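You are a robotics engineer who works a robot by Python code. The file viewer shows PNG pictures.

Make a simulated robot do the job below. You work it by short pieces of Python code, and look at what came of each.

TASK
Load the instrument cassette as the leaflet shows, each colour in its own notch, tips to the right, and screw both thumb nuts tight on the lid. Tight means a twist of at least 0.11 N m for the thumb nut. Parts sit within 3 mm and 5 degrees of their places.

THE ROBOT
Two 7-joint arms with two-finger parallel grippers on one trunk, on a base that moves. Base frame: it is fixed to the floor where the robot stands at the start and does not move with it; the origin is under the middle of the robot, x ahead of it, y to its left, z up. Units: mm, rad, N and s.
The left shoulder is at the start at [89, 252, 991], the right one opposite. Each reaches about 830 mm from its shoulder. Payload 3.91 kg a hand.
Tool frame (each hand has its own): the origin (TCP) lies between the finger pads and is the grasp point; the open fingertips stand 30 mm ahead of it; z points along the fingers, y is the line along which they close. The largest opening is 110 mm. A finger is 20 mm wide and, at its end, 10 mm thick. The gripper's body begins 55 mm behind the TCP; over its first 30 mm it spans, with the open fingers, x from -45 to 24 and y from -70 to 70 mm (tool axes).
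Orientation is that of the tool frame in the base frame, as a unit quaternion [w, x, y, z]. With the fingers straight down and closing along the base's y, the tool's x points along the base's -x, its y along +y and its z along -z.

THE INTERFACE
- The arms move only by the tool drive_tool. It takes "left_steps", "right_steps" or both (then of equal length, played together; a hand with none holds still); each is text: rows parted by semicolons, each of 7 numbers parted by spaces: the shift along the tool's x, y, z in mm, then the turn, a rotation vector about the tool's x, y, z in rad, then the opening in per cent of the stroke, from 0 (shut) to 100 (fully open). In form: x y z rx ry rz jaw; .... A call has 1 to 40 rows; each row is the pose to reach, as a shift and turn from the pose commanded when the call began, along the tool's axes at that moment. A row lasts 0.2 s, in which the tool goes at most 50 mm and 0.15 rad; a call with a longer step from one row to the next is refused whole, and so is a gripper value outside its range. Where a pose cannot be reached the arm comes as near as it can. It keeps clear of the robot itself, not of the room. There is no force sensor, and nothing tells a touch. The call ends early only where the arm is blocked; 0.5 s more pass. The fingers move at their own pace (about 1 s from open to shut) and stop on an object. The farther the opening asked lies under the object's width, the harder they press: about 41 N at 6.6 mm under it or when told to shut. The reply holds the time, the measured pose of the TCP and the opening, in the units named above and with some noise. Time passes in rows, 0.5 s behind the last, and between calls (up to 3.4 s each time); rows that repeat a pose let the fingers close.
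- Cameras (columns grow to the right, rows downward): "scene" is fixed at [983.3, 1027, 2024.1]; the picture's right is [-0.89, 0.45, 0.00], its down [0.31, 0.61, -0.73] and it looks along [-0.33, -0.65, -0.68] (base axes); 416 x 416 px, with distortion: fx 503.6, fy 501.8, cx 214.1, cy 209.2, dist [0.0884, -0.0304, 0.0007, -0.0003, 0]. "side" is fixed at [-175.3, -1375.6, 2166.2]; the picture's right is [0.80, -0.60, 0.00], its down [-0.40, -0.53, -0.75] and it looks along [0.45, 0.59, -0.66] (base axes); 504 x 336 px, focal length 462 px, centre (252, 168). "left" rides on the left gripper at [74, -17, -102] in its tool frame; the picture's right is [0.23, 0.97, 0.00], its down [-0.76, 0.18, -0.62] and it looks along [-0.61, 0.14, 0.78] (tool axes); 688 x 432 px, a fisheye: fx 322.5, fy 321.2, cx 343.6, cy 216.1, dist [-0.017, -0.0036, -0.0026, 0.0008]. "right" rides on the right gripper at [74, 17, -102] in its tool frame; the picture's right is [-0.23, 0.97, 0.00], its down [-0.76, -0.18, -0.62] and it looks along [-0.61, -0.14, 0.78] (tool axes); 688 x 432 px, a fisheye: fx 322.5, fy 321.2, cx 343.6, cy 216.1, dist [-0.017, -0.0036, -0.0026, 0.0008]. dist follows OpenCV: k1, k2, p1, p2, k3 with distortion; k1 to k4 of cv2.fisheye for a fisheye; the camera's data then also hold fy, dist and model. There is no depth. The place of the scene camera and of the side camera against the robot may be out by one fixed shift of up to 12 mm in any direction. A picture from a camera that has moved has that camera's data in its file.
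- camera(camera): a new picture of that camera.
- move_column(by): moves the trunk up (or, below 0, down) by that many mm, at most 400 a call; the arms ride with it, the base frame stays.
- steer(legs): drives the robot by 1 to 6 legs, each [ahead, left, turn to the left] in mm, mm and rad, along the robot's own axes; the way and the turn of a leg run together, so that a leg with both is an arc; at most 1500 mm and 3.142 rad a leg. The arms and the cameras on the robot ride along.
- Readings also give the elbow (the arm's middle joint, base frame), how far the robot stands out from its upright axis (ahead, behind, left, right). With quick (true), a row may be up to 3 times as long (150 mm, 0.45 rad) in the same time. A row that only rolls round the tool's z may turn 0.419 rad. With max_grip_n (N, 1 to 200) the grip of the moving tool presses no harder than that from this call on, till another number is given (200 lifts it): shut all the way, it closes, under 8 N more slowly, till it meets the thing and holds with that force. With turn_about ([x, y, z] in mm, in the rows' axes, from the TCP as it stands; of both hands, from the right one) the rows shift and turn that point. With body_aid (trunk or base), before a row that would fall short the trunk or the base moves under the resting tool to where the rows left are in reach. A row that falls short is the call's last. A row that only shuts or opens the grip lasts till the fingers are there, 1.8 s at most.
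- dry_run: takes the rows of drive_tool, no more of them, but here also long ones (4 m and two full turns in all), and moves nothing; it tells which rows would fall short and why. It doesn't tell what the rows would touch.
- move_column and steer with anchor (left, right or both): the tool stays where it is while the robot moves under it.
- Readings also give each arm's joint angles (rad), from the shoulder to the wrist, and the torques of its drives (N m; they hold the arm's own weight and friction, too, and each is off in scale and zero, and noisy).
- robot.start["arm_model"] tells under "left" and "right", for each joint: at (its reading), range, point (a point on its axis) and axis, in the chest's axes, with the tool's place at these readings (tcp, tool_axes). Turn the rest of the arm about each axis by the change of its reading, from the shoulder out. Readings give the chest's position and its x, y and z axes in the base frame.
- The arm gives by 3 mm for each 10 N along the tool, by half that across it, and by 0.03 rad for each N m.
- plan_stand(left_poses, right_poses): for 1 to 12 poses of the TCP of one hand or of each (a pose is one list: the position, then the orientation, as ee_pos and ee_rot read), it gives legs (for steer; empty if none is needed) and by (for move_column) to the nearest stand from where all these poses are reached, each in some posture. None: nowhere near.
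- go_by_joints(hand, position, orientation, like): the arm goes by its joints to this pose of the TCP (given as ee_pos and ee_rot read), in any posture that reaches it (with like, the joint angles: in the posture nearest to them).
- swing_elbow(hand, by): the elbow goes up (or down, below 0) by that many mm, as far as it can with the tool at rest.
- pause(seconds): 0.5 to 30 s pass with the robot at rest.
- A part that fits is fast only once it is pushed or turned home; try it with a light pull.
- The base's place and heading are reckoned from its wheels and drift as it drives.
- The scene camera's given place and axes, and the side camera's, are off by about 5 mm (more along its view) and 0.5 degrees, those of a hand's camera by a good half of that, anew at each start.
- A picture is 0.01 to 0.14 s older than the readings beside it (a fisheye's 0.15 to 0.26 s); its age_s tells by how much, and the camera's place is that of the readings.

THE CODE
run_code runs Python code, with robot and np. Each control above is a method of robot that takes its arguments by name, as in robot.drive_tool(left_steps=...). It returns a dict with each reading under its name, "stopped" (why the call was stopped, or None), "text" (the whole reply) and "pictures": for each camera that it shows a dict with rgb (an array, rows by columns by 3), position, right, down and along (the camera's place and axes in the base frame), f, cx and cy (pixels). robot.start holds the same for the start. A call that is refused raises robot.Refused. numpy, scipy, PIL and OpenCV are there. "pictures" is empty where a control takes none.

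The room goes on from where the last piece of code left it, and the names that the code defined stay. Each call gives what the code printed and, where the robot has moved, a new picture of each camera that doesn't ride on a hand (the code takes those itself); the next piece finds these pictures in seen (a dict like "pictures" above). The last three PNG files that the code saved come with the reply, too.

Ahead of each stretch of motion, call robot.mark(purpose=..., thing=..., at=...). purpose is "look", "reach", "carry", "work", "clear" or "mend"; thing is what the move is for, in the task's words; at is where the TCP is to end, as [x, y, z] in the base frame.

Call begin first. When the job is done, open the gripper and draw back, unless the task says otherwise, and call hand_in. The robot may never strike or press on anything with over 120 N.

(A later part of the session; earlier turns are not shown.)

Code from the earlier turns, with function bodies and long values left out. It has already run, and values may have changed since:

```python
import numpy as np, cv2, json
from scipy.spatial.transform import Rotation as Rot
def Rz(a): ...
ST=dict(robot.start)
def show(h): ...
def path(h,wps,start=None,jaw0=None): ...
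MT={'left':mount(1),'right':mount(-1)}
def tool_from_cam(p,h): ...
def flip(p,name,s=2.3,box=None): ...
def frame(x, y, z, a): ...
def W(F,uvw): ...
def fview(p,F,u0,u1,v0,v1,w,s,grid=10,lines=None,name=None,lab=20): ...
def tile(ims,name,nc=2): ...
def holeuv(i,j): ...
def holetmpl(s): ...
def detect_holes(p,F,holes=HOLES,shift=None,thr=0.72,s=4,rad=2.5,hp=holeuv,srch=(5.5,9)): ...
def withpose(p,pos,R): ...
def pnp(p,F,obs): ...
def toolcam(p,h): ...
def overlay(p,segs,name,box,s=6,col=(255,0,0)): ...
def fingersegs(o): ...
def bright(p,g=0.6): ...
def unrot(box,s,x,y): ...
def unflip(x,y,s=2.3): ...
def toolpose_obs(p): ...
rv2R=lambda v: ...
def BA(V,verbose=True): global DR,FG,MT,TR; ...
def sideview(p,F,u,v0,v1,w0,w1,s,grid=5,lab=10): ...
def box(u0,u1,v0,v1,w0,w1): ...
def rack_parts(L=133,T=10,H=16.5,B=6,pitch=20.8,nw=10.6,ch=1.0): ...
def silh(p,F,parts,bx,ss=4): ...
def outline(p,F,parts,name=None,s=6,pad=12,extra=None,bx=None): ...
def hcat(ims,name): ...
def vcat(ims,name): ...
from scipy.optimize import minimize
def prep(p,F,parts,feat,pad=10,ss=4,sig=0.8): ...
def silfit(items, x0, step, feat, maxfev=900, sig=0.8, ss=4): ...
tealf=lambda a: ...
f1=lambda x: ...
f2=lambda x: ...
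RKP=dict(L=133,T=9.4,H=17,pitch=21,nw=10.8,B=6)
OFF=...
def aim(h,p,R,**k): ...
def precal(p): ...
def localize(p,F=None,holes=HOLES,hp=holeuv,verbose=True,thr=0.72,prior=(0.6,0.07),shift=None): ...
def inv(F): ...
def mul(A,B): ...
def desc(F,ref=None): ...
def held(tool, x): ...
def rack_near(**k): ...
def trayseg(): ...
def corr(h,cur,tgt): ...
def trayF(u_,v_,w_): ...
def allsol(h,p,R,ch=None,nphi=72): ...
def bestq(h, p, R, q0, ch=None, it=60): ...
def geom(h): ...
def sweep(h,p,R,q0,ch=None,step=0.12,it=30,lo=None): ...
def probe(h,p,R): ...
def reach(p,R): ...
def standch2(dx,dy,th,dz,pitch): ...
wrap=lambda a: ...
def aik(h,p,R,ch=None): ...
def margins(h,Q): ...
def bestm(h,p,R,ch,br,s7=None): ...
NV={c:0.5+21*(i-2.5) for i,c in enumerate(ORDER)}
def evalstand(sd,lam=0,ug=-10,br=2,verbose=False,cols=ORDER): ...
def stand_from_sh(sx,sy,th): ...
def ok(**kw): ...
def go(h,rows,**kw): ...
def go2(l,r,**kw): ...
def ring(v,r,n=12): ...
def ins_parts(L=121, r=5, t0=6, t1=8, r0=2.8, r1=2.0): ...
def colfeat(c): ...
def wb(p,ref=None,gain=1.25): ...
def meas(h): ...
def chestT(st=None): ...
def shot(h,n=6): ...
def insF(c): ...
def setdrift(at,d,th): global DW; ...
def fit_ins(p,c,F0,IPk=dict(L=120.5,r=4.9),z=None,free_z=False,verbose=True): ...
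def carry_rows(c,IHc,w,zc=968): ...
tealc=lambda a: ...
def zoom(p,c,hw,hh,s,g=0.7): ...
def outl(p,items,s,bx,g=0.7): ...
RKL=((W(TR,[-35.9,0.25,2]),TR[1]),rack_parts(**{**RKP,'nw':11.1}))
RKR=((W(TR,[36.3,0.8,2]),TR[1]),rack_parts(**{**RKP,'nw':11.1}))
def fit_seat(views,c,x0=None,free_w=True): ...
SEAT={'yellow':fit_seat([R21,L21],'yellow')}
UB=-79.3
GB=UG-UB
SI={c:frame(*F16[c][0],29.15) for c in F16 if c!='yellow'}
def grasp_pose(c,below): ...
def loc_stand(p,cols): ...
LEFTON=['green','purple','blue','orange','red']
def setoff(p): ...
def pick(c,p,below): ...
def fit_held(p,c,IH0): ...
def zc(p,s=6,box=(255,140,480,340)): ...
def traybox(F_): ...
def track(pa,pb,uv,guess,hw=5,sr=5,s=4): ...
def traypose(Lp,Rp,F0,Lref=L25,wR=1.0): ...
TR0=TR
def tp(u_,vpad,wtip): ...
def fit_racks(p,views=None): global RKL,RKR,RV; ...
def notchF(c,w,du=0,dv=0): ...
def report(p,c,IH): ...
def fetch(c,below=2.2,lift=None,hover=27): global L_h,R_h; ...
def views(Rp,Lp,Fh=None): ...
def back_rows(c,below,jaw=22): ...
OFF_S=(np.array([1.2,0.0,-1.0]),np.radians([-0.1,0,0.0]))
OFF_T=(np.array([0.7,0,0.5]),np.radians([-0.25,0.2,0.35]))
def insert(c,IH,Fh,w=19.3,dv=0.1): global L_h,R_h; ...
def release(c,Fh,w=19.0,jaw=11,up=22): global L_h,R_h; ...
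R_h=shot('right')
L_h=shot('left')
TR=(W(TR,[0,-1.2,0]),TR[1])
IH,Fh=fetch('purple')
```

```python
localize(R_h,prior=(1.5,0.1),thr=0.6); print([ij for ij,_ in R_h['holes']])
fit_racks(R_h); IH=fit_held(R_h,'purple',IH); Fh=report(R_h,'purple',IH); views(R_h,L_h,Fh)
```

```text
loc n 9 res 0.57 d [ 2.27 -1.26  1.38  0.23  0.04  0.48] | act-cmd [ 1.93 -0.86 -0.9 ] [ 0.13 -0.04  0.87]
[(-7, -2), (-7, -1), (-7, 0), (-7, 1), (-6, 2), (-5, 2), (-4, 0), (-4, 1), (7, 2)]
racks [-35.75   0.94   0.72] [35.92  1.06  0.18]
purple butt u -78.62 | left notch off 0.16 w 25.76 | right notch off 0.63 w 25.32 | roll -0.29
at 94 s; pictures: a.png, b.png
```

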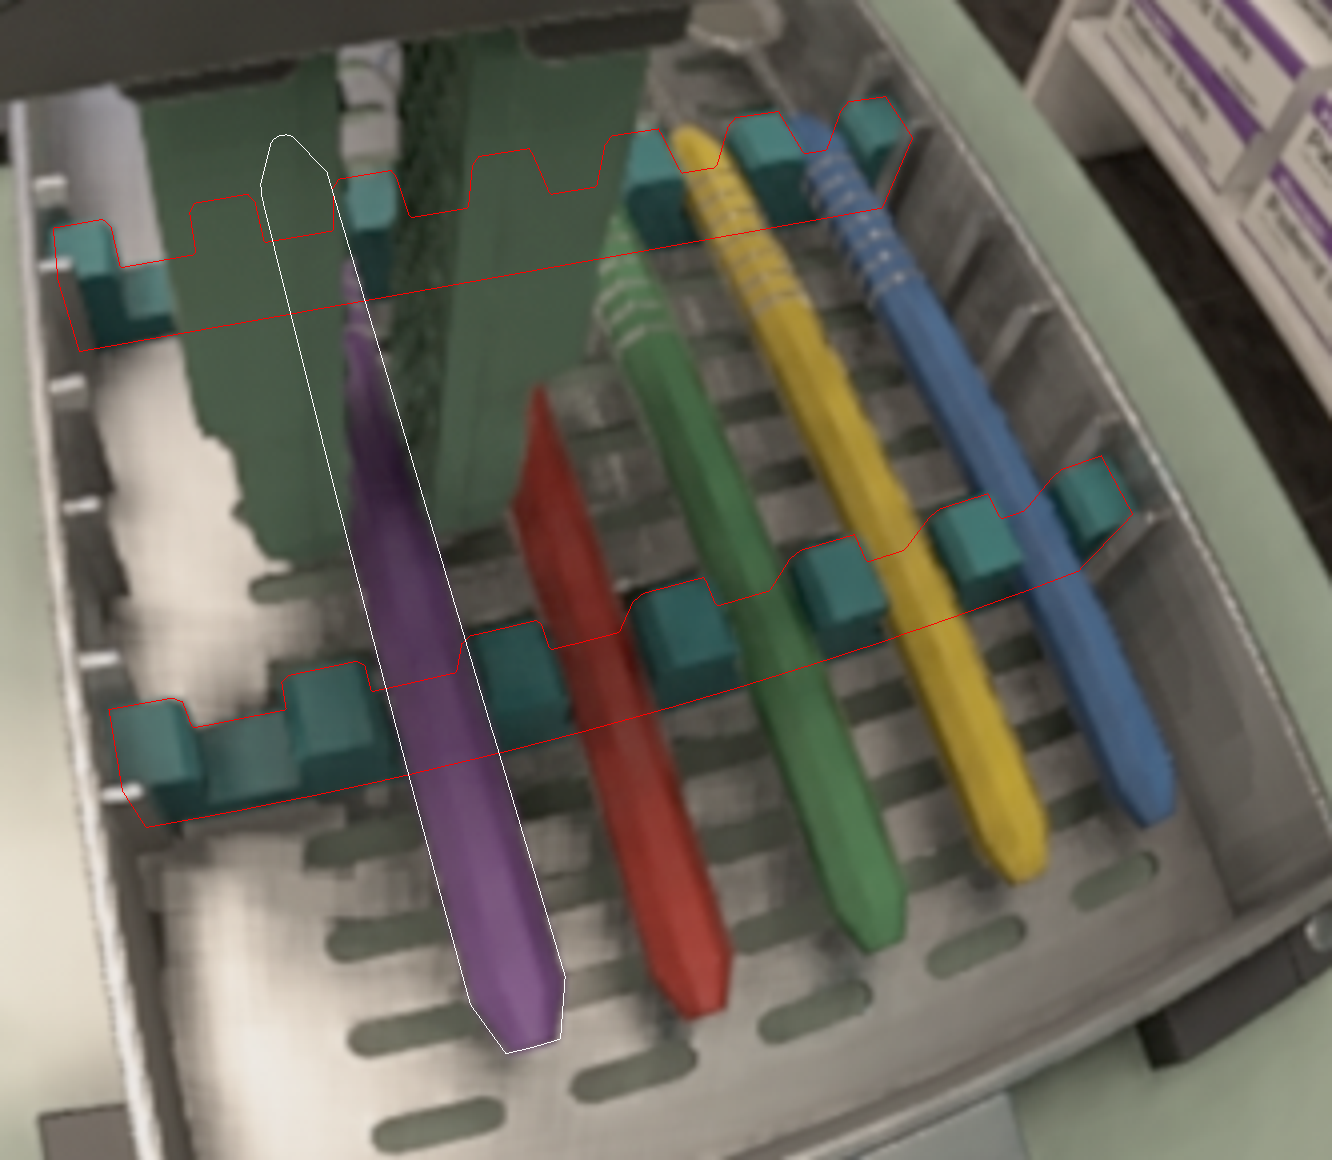

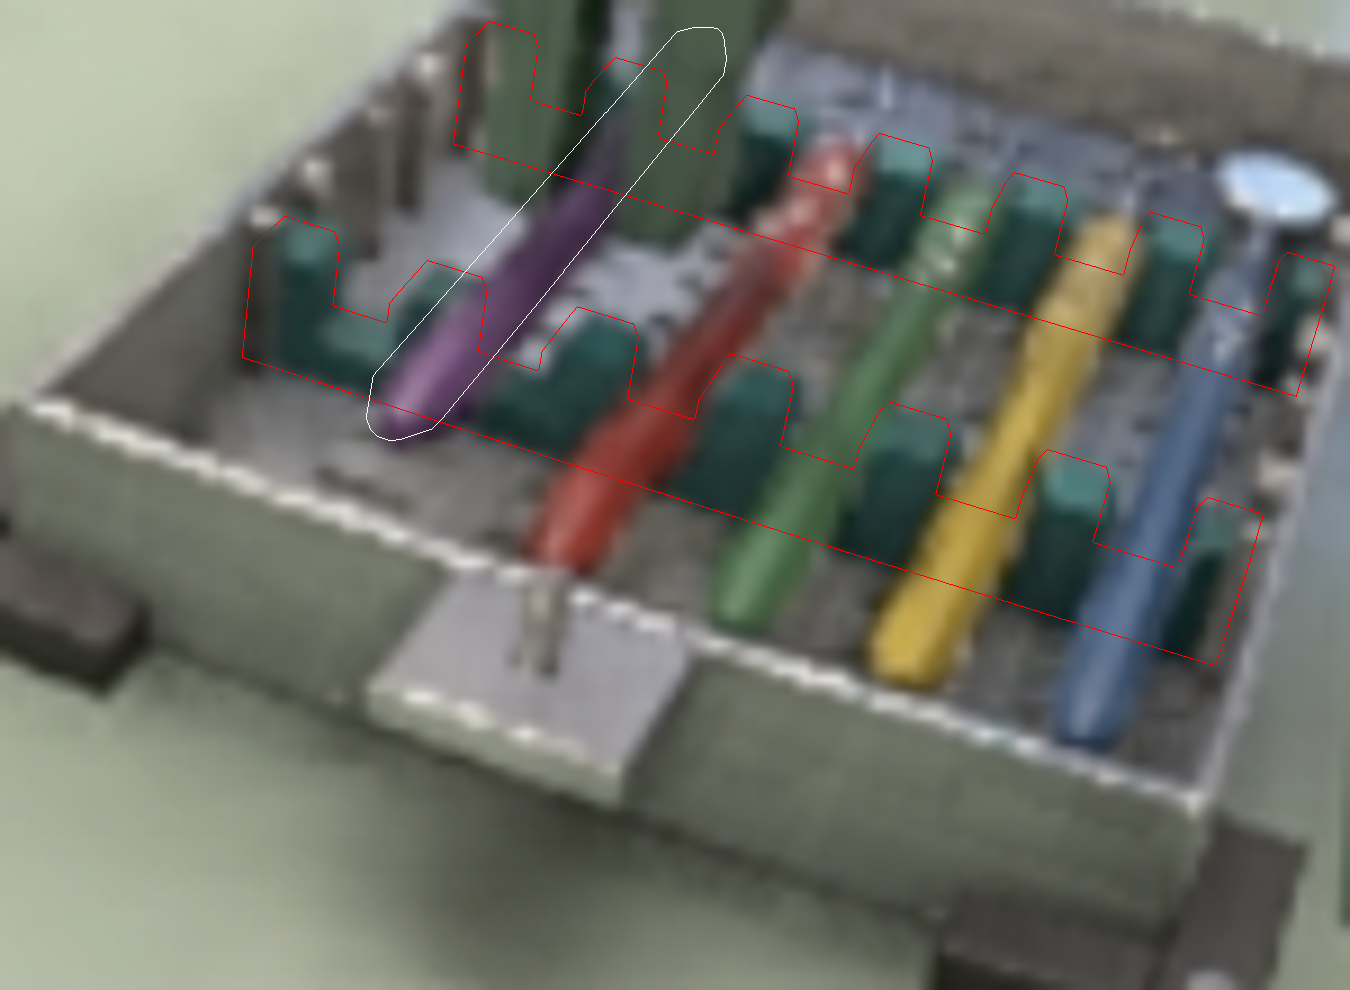

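```python
RKX=[[-35.86,0.07,0.35],[36.17,0.11,-0.45]]
RKparts=rack_parts(**{**RKP,'nw':11.2,'H':17.2})
def setracks():
    global RKL,RKR,RV
    RKL,RKR=[((W(TR,[x[0],x[1],2]),TR[1]@Rz(x[2])),RKparts) for x in RKX]; RV=(RKX[0][1],RKX[1][1])
def loc_racks(p,x0=(1.3,-1.0,0.3,0.1),fixz=False):
    T=toolpose_obs(p); t,M=MT[p['h']]
    def cam(x): return (T[0]+x[:3],Rz(x[3])@T[1])
    c0=precal(p); x0=np.array(x0,float); st=np.array([.7,.7,0 if fixz else .7,.2])
    fns=[(lambda x,RK=RK:(mul(mul(T,inv(cam(x))),RK[0]),RK[1])) for RK in(RKL,RKR)]
    pre=[(fn,)+prep(c0,*fn(x0),tealc,sig=0.8) for fn in fns]
    cost=lambda z:-sum(float((silh(c0,*fn(x0+z*st),bx)*L_).sum()) for fn,bx,L_ in pre)
    z=np.zeros(4)
    for sc in(1,0.4): z=minimize(cost,z,method='Nelder-Mead',options=dict(initial_simplex=np.r_[[z],z+np.eye(4)*sc],maxfev=160,xatol=0.03,fatol=1e9)).x
    x=x0+z*st; p['tool']=cam(x); p['cal']=withpose(p,p['tool'][0]+p['tool'][1]@t,p['tool'][1]@M)
    print('rack loc d',x,'| act-cmd',p['tool'][0]-p['cmd'][0],np.degrees(Rot.from_matrix(p['tool'][1]@p['cmd'][1].T).as_rotvec()))
setracks(); loc_racks(R_h); IH=fit_held(R_h,'purple',IH); Fh=report(R_h,'purple',IH); views(R_h,L_h,Fh)
```

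```text
rack loc d [ 1.29 -1.4   1.17  0.2 ] | act-cmd [ 0.95 -1.01 -1.12] [-0.1  -0.09  0.59]
purple butt u -78.40 | left notch off 0.15 w 25.43 | right notch off 0.32 w 25.29 | roll -0.30
at 94 s; pictures: a.png, b.png
```

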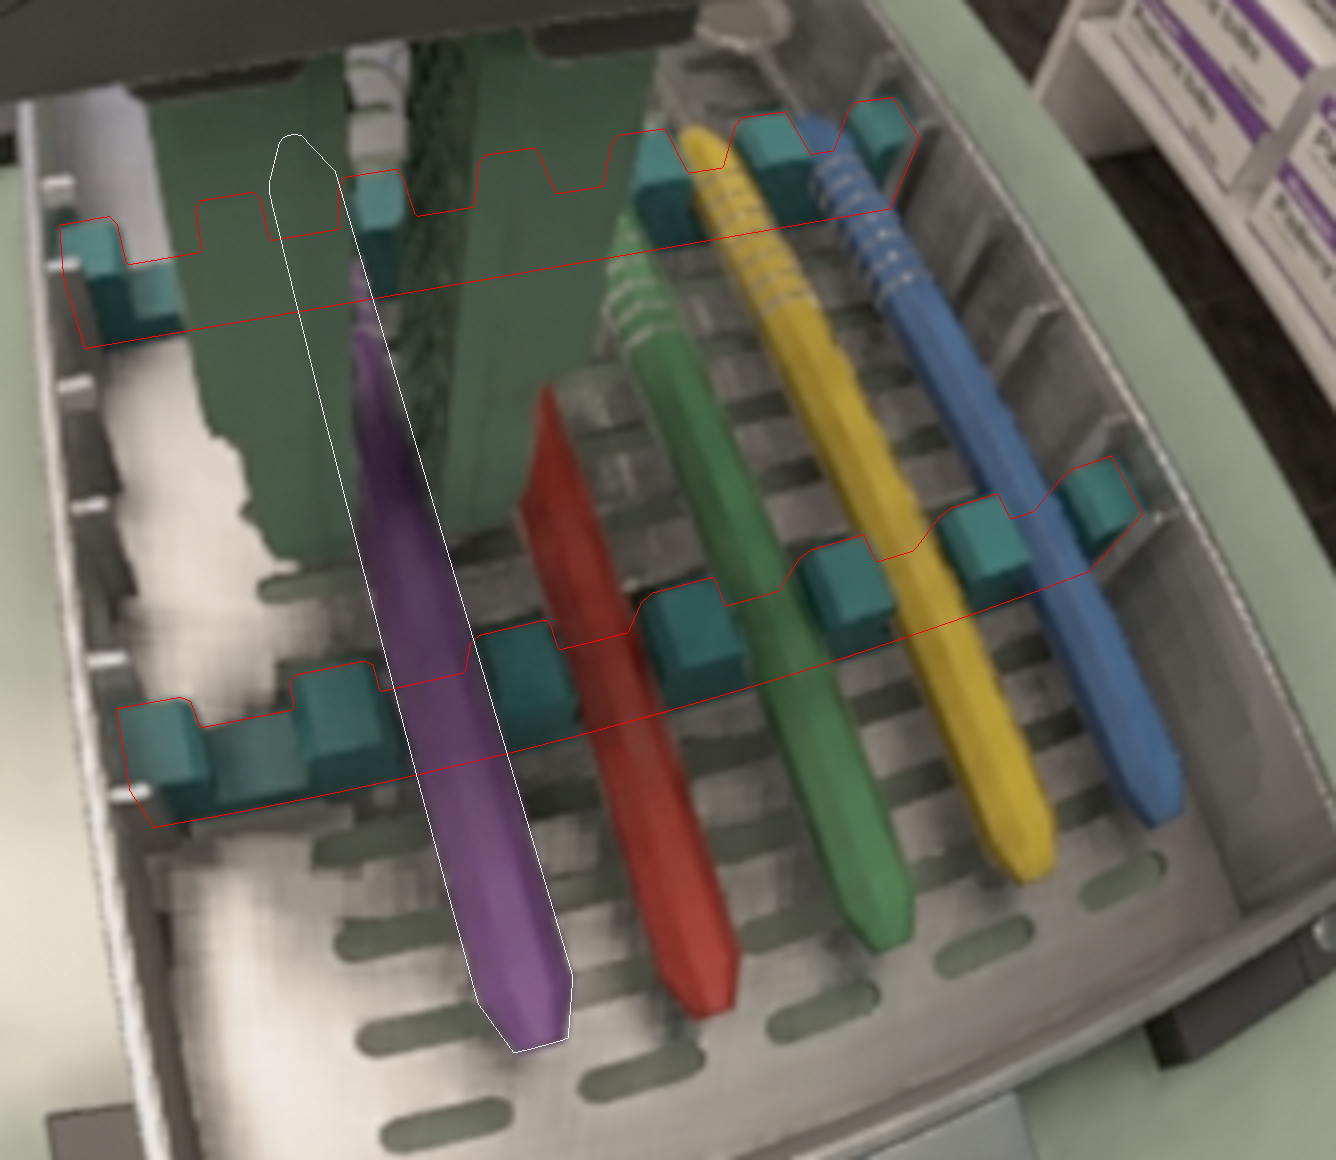

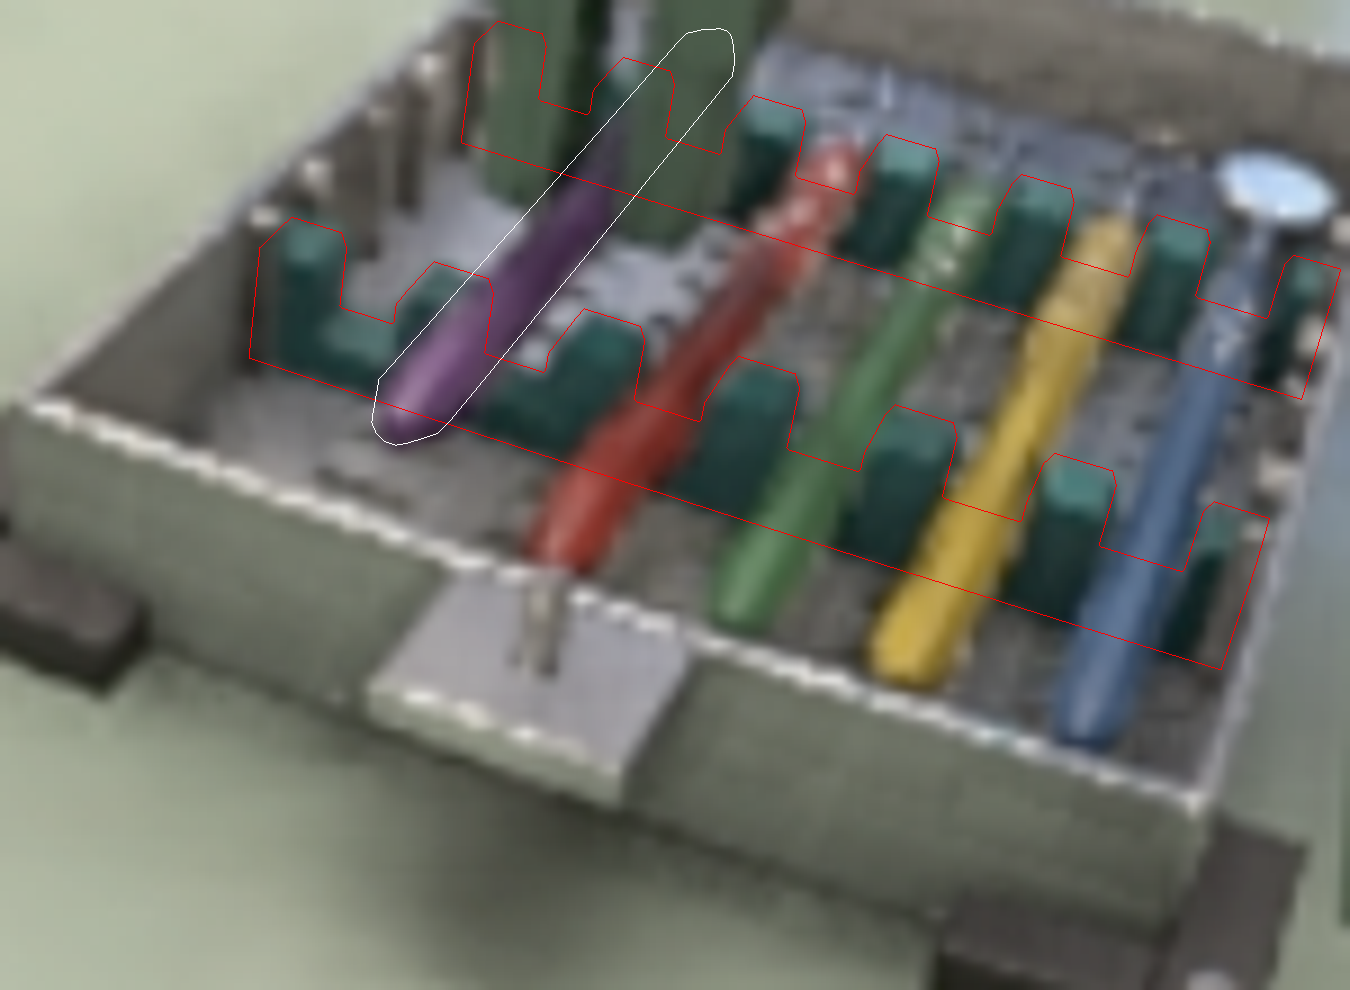

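```python
def lower_release(c,Fh,w,jaw=11,up=22,dv=0.1):
    global R_h,L_h
    c2=corr('right',Fh,notchF(c,w,dv=dv)); p0=c2[0]
    robot.mark(purpose='carry',thing=c+' instrument',at=[float(v) for v in p0])
    go('right',path('right',[dict(p=p0,R=c2[1],n=2,hold=1)]))
    q=shot('right'); loc_racks(q); F2=report(q,c,IH); G=mul(inv(TR),F2)
    return q,F2
R_h,Fh=lower_release('purple',Fh,21.3); L_h=shot('left'); localize(L_h,prior=(1.5,0.15),thr=0.65); views(R_h,L_h,Fh)
```

```text
right t 94.3 pos [ 505.02 -272.11  929.4 ] err [-0.42  0.02 -1.46] rot err deg [-0.08 -0.41  0.07] open 7.8 stopped None
   q [-0.133, 2.396, 1.065, 2.131, 2.1, -1.363, 2.831] tau [14.68, 2.14, 6.74, -4.02, -0.06, -0.05, -0.11] elbow [421.0, -562.9, 1167.3] chest [126.7, -157.2, 1000.4]
rack loc d [ 1.72 -1.39  0.62 -0.02] | act-cmd [ 0.65 -0.91 -0.37] [-0.03 -0.3   0.02]
purple butt u -79.46 | left notch off 0.18 w 22.07 | right notch off -0.54 w 22.01 | roll -0.22
loc n 1 res 0.03 d [ 0.72 -0.1   0.6  -0.02 -0.03  0.02] | act-cmd [ 0.5  -0.32  0.46] [-0.08 -0.03 -0.13]
at 94 s; pictures: scene, side, a.png, b.png
```

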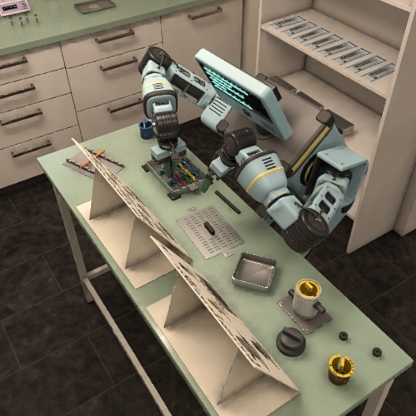

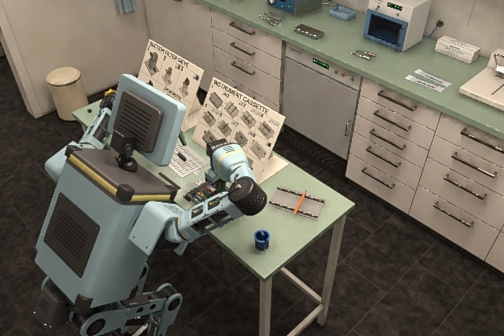

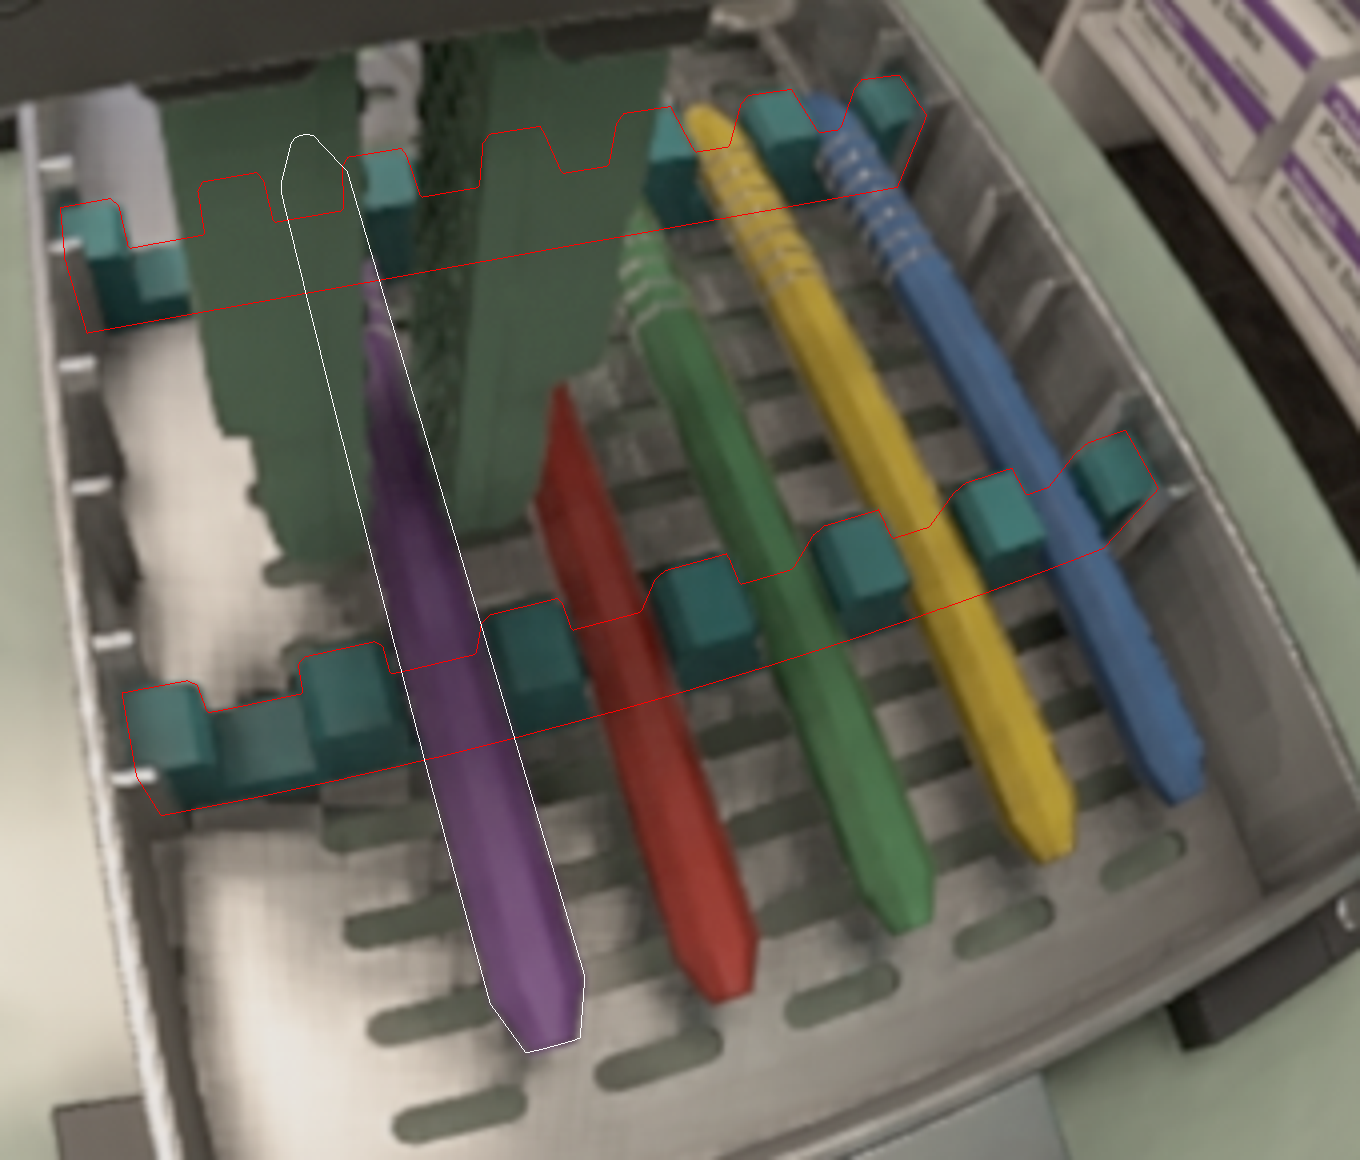

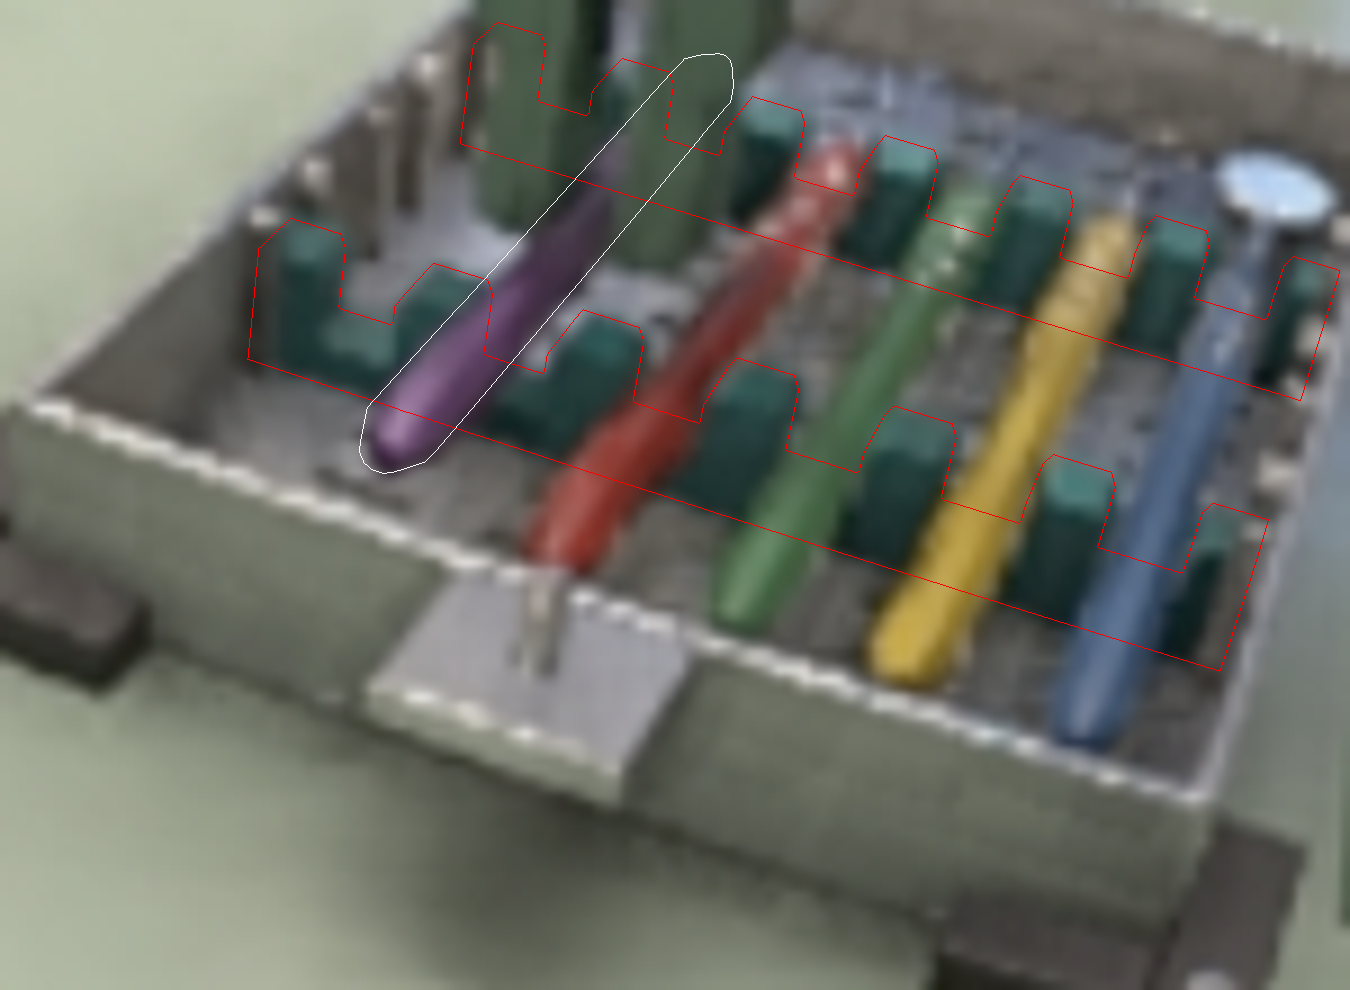

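```python
def release2(c,Fh,w,jaw=11,up=22,dv=0.1):
    global R_h,L_h
    c2=corr('right',Fh,notchF(c,w,dv=dv)); p0=c2[0]
    robot.mark(purpose='clear',thing=c+' instrument',at=[float(v) for v in p0+[0,0,up]])
    go('right',path('right',[dict(p=p0,R=c2[1],n=1,hold=1),dict(jaw=jaw,n=1),dict(p=p0+[0,0,up],n=2,hold=2)]))
    R_h=shot('right'); L_h=shot('left'); localize(R_h,prior=(1.5,0.15)); loc_racks(R_h); localize(L_h,prior=(1.5,0.15),thr=0.65)
    SEAT[c]=fit_seat([R_h,L_h],c,free_w=False); views(R_h,L_h,SEAT[c])
release2('purple',Fh,21.3)
```

```text
right t 96.0 pos [ 504.62 -271.41  951.6 ] err [-1.1   0.84 -0.51] rot err deg [-0.22  0.18  0.06] open 11.7 stopped None
   q [-0.117, 2.398, 1.101, 2.091, 2.149, -1.422, 2.801] tau [13.69, 3.11, 6.9, -4.04, -0.06, 0.01, -0.08] elbow [418.3, -565.5, 1172.2] chest [126.7, -157.2, 1000.6]
loc n 4 res 0.22 d [ 1.14 -1.59  0.67 -0.01 -0.01  0.11] | act-cmd [-0.28 -0.5  -0.27] [-0.2   0.18  0.1 ]
rack loc d [ 1.4  -1.37  1.26  0.07] | act-cmd [-0.02 -0.28  0.32] [-0.19  0.19  0.06]
Traceback (most recent call last):
  File "code83", line 9, in <module>
    release2('purple',Fh,21.3)
    ~~~~~~~~^^^^^^^^^^^^^^^^^^
  File "code83", line 7, in release2
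    R_h=shot('right'); L_h=shot('left'); localize(R_h,prior=(1.5,0.15)); loc_racks(R_h); localize(L_h,prior=(1.5,0.15),thr=0.65)
                                                                                         ~~~~~~~~^^^^^^^^^^^^^^^^^^^^^^^^^^^^^^^
  File "code21", line 8, in localize
    X=W(F,[hp(*ij) for ij,_ in ob]); U=np.array([q for _,q in ob])
  File "code13", line 5, in W
    def W(F,uvw): return F[0]+np.array(uvw,float)@F[1].T
                              ~~~~~~~~~~~~~~~~~~~^~~~~~~
ValueError: matmul: Input operand 1 has a mismatch in its core dimension 0, with gufunc signature (n?,k),(k,m?)->(n?,m?) (size 3 is different from 0)
at 96 s; pictures: scene, side
```

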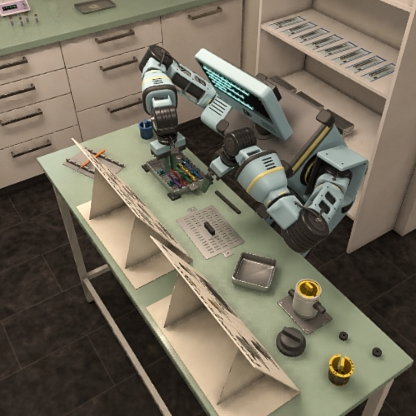

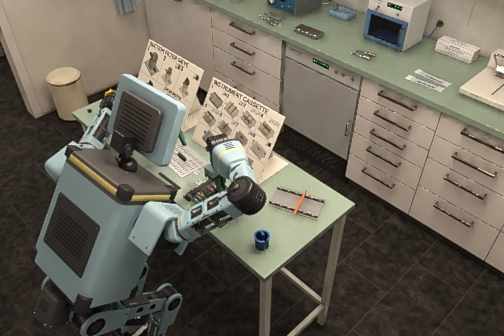

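```python
loc_racks(L_h,x0=(1.0,0.3,0.6,0.0),fixz=True)
SEAT['purple']=fit_seat([R_h,L_h],'purple',free_w=False); views(R_h,L_h,SEAT['purple'])
```

```text
rack loc d [ 1.24 -0.1   0.6  -0.  ] | act-cmd [ 1.06 -0.33  0.41] [-0.06 -0.   -0.15]
purple butt u -79.29 dv -0.35 w 15.01 yaw -0.39 r 4.59
at 96 s; pictures: a.png, b.png
```

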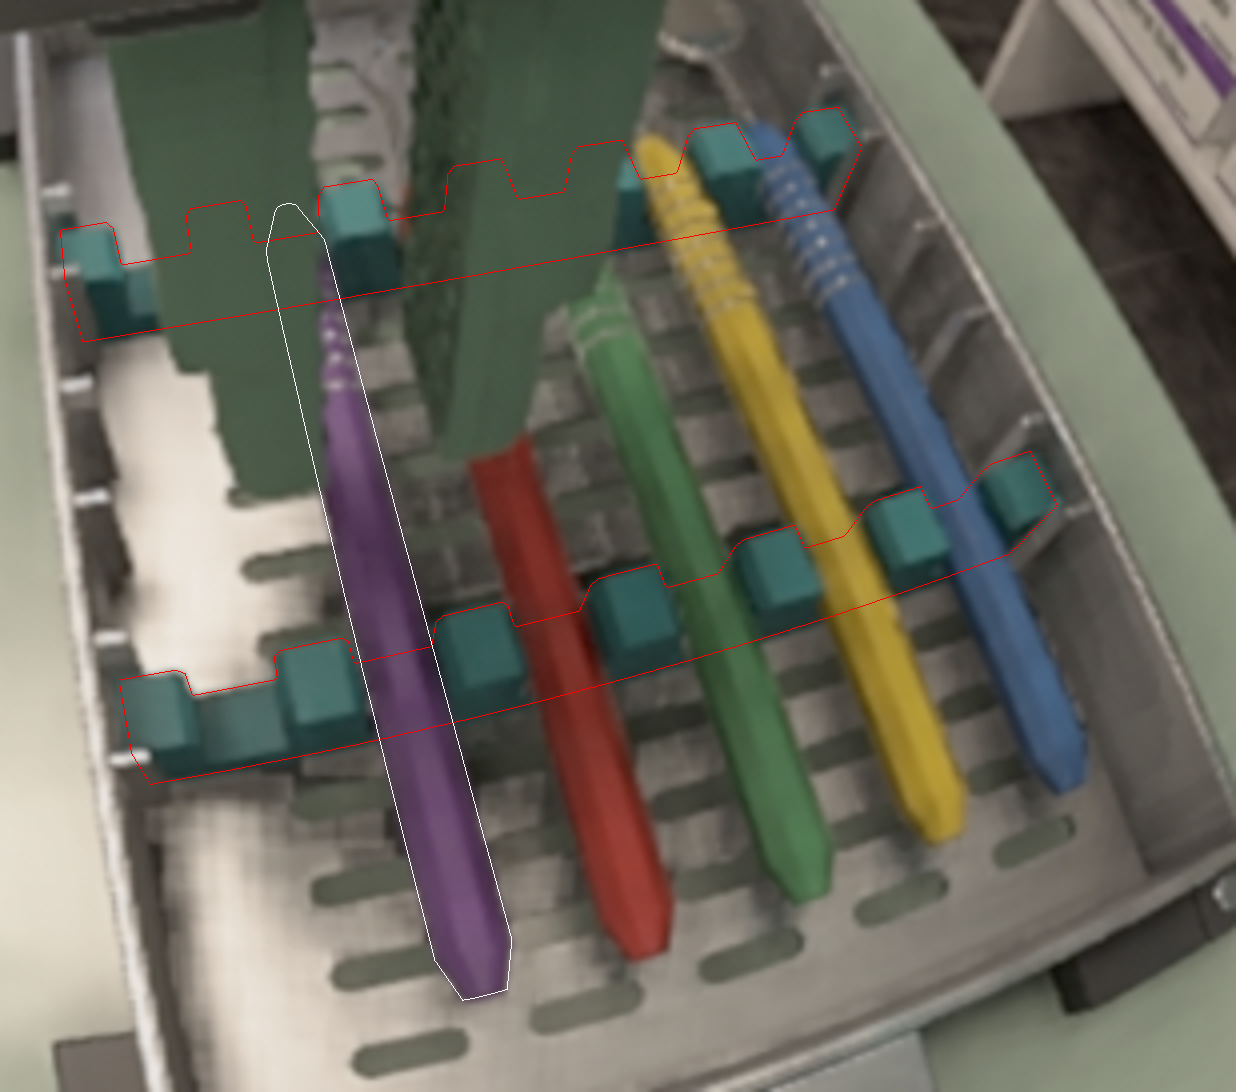

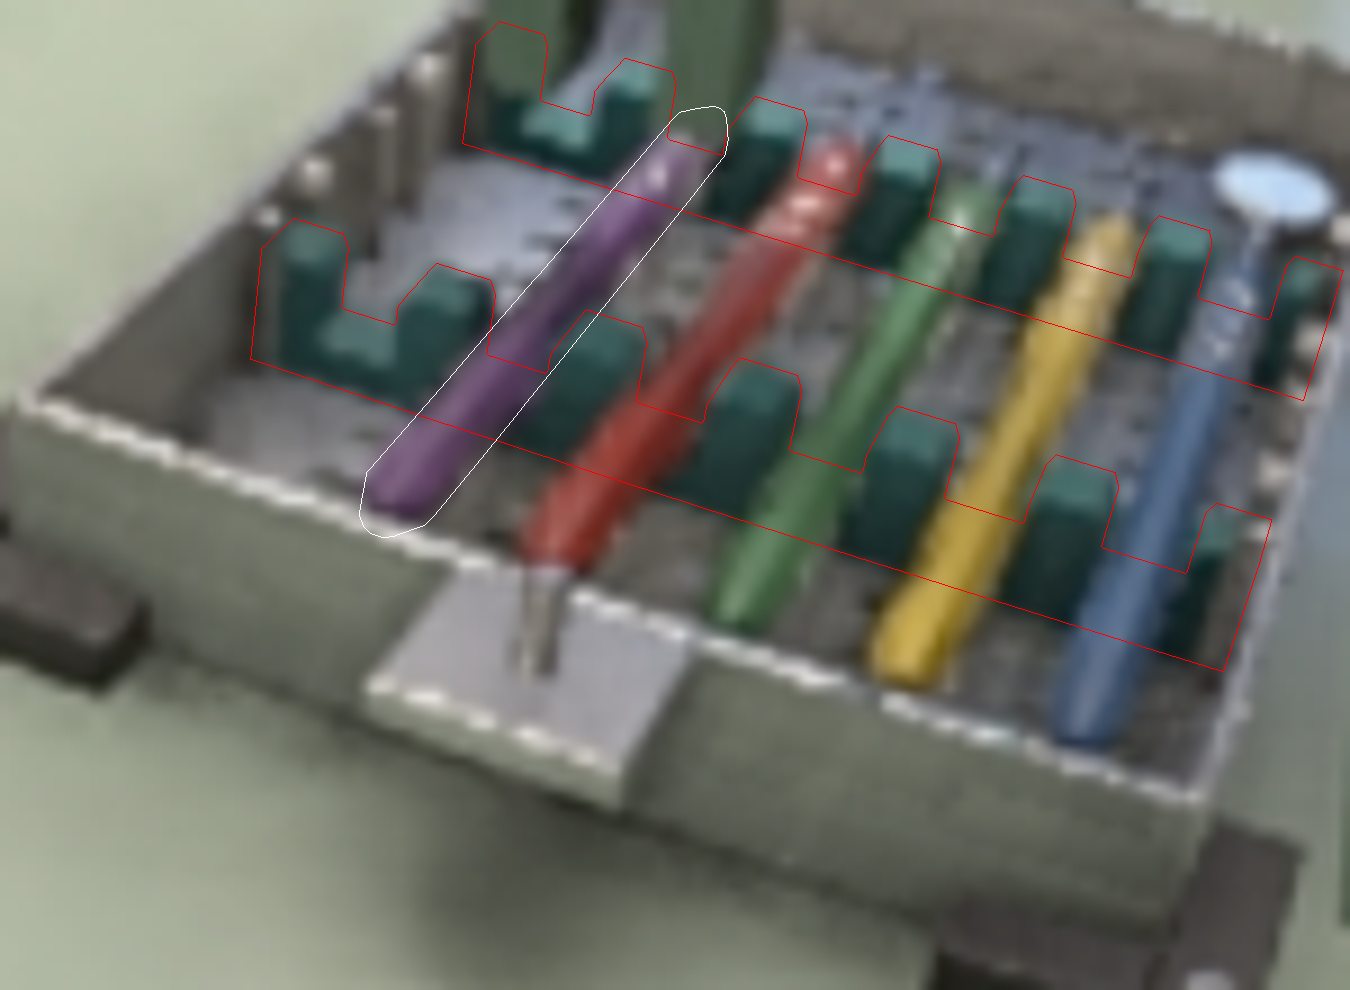

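```python
def fetch2(c,below=2.2,hover=27):
    global R_h,L_h,IH
    OFF['right']=OFF_S
    rows,g=back_rows(c,below)
    robot.mark(purpose='reach',thing=c+' instrument',at=g.tolist())
    go('right',rows)
    p=shot('right'); loc_stand(p,LEFTON)
    e=mul(inv(p['tool']),SI[c])[0]; print('seen from tool',e)
    assert abs(e[1])<3 and abs(e[0]-GB)<4 and abs(e[2]-(50-below))<3.5
    IH,q=pick(c,p,below); LEFTON.remove(c)
    assert 7<ST['right_opening']<9.8
    OFF['right']=OFF_T
    rows,T=carry_rows(c,IH,hover,zc=970)
    robot.mark(purpose='carry',thing=c+' instrument',at=[float(v) for v in T[0]-[0,0,4]])
    go('right',rows)
    R_h=shot('right'); L_h=shot('left'); loc_racks(R_h); loc_racks(L_h,x0=(1.0,0.0,0.6,0.0),fixz=True)
    IH=fit_held(R_h,c,IH); print(np.round(IH,2)); Fh=report(R_h,c,IH); views(R_h,L_h,Fh)
    return IH,Fh
IH,Fh=fetch2('orange',hover=36)
```

```text
right t 100.0 pos [ 724.54 -494.48  944.8 ] err [-0.06 -0.89  0.1 ] rot err deg [-0.18 -0.14  0.07] open 23.8 stopped None
   q [-0.431, 2.232, 1.182, 1.211, 1.845, -1.695, -0.051] tau [18.22, 5.55, 7.8, -2.08, 0.02, 0.03, -0.05] elbow [441.2, -600.0, 1090.7] chest [126.8, -157.2, 1000.3]
stand loc d [ 2.43  0.58 -1.51  0.13] | act-cmd [ 1.67  1.   -1.61] [-0.15 -0.08  0.17]
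seen from tool [69.73 -0.38 47.14]
right t 101.3 pos [ 724.04 -494.27  924.9 ] err [-0.09  0.31 -0.41] rot err deg [-0.23 -0.21  0.23] open 7.7 stopped None
   q [-0.456, 2.217, 1.169, 1.244, 1.84, -1.655, -0.038] tau [18.41, 4.38, 7.56, -1.6, 0.02, -0.12, -0.06] elbow [440.0, -605.4, 1082.2] chest [126.8, -157.2, 1000.3]
stand loc d [2.25 0.36 0.29 0.16] | act-cmd [ 2.4   1.67 -0.95] [-0.21 -0.17  0.34]
in hand [69.58  0.05 28.46  0.27  0.  ]
right t 105.6 pos [ 525.53 -269.93  943.5 ] err [-0.78  1.6  -1.27] rot err deg [-0.16 -0.04  0.34] open 7.7 stopped None
   q [-0.166, 2.405, 1.101, 2.042, 2.101, -1.417, 2.775] tau [14.42, 2.09, 6.89, -3.5, -0.09, 0.08, -0.05] elbow [429.6, -561.8, 1164.1] chest [125.7, -157.1, 1002.2]
rack loc d [ 1.79 -1.39  0.81  0.12] | act-cmd [ 0.69  0.26 -0.16] [-0.1  -0.04  0.43]
rack loc d [1.   0.71 0.6  0.03] | act-cmd [0.73 0.49 0.46] [-0.11 -0.05 -0.06]
[69.65 -0.03 28.46  0.24  0.  ]
orange butt u -79.69 | left notch off -0.15 w 35.39 | right notch off -0.34 w 35.25 | roll -0.25
at 106 s; pictures: scene, side, a.png, b.png
```

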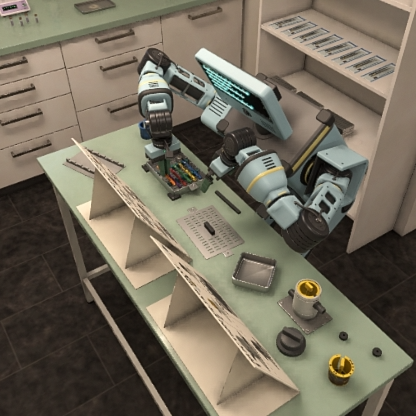

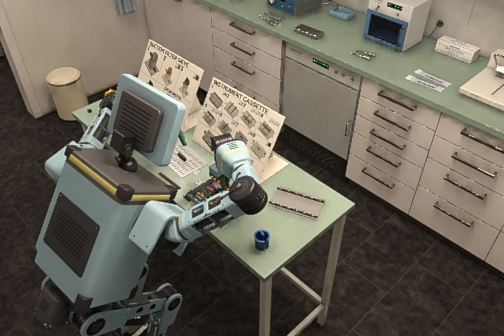

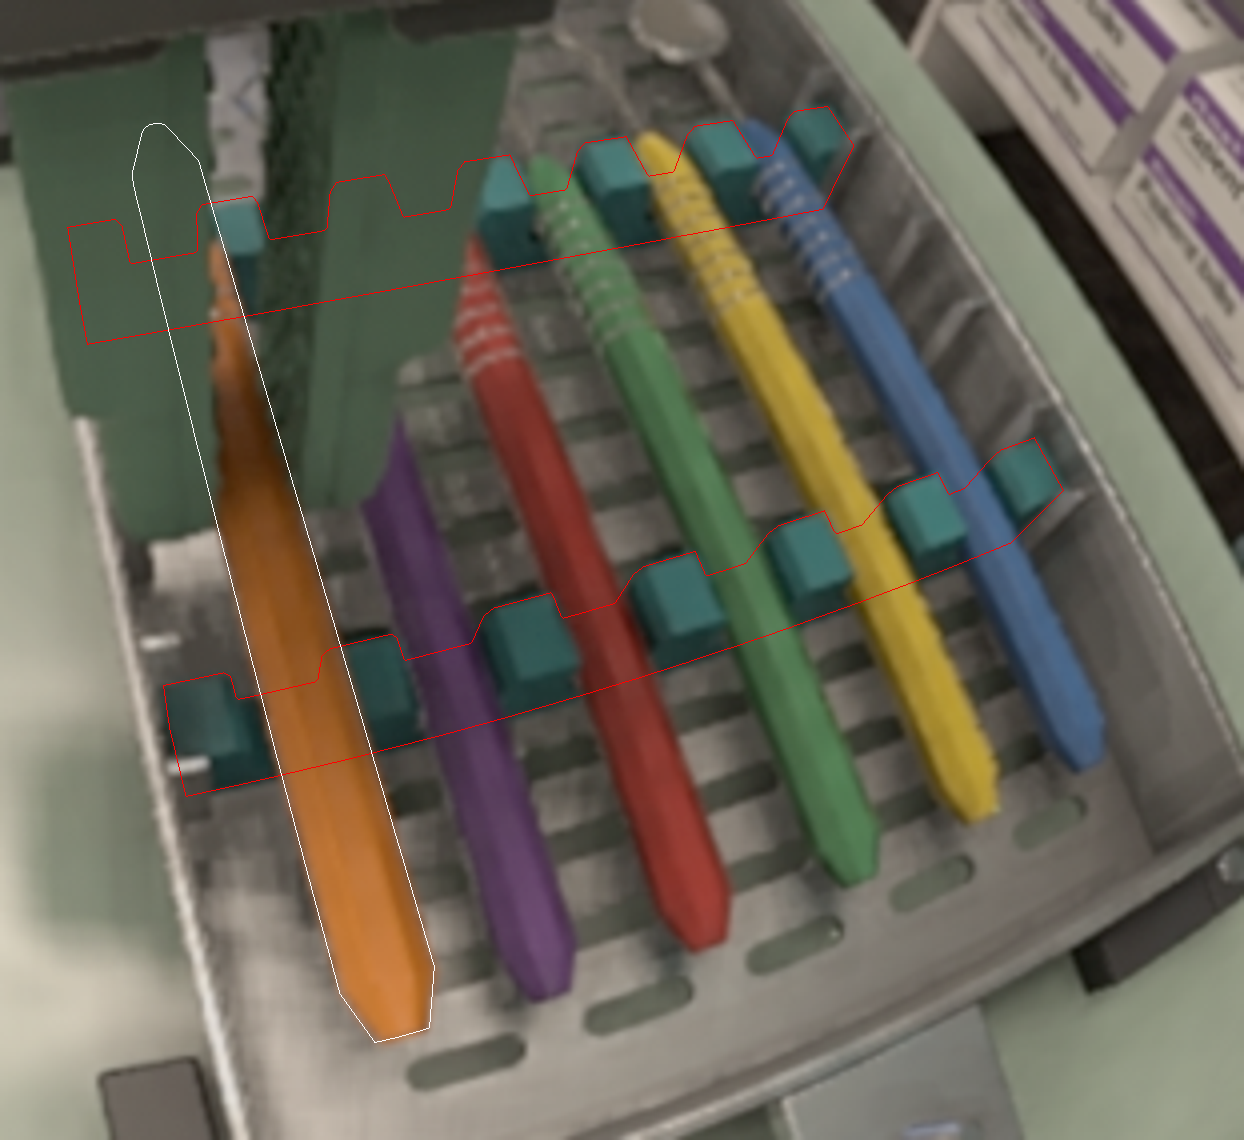

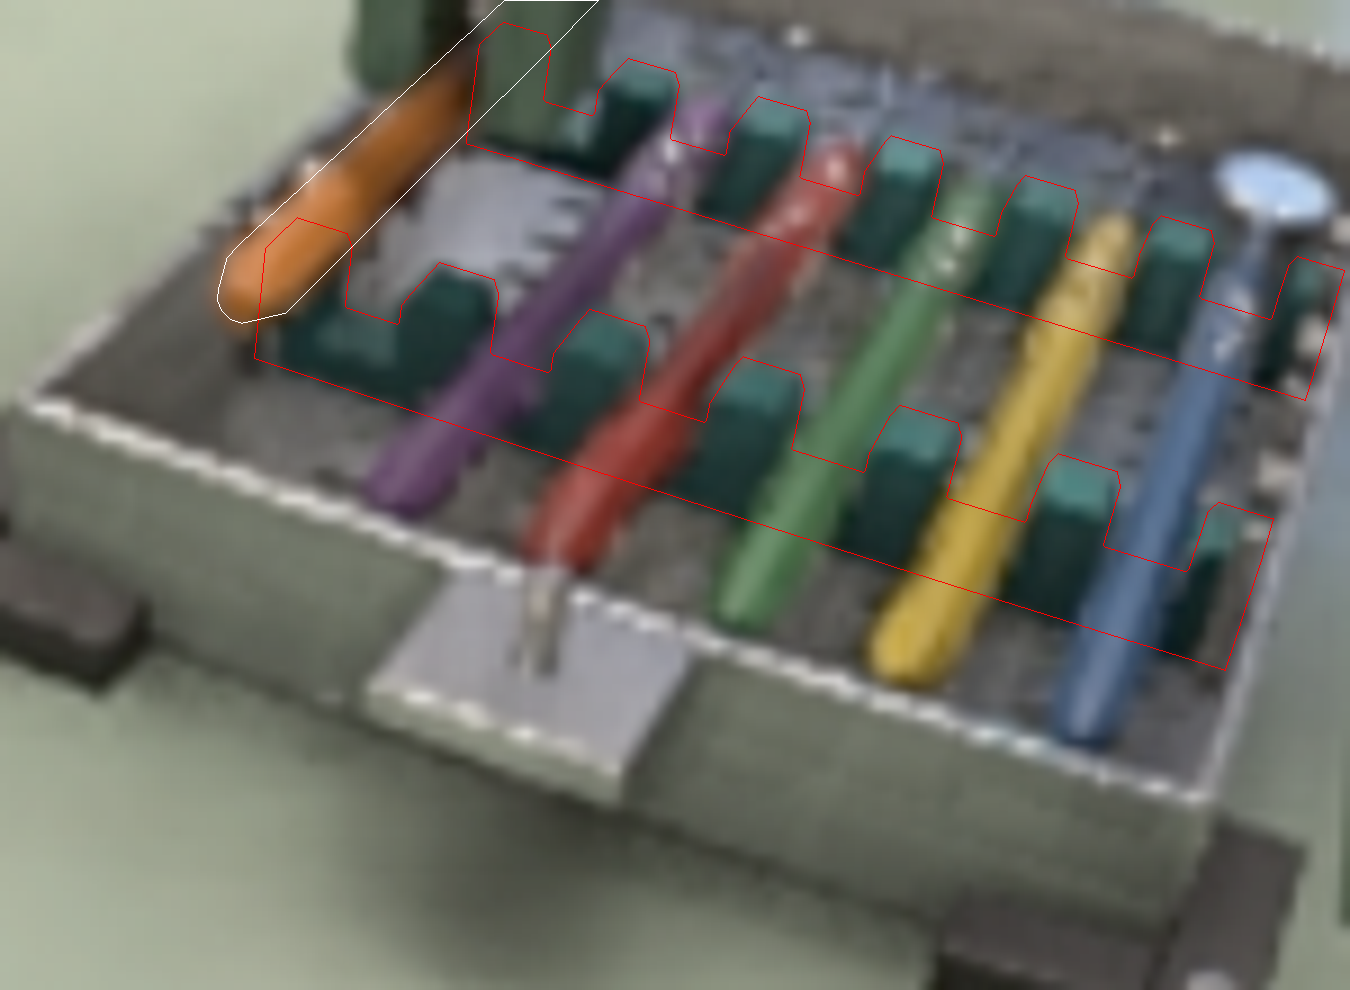

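```python
R_h,Fh=lower_release('orange',Fh,30.3,dv=0.0)
print('tips',mul(inv(TR),(W(R_h['tool'],[0,0,30]),np.eye(3)))[0])
L_h=shot('left'); loc_racks(L_h,x0=(1.0,0.0,0.6,0.0),fixz=True); views(R_h,L_h,Fh)
```

```text
right t 106.7 pos [ 526.52 -271.93  939.  ] err [-0.18 -0.11 -0.73] rot err deg [-0.01 -0.28  0.19] open 7.7 stopped None
   q [-0.171, 2.402, 1.094, 2.049, 2.093, -1.407, 2.777] tau [15.58, 2.39, 7.15, -3.46, -0.06, 0.12, -0.02] elbow [429.0, -564.0, 1161.3] chest [125.8, -157.1, 1002.2]
rack loc d [ 1.75 -0.48  0.9  -0.04] | act-cmd [ 0.68 -0.59 -0.33] [ 0.04 -0.29  0.1 ]
orange butt u -78.51 | left notch off 0.18 w 30.19 | right notch off -0.23 w 30.04 | roll -0.27
tips [-8.86 52.93 28.6 ]
rack loc d [ 1.05  0.43  0.6  -0.02] | act-cmd [0.88 0.21 0.46] [-0.11 -0.05 -0.11]
at 107 s; pictures: scene, side, a.png, b.png
```

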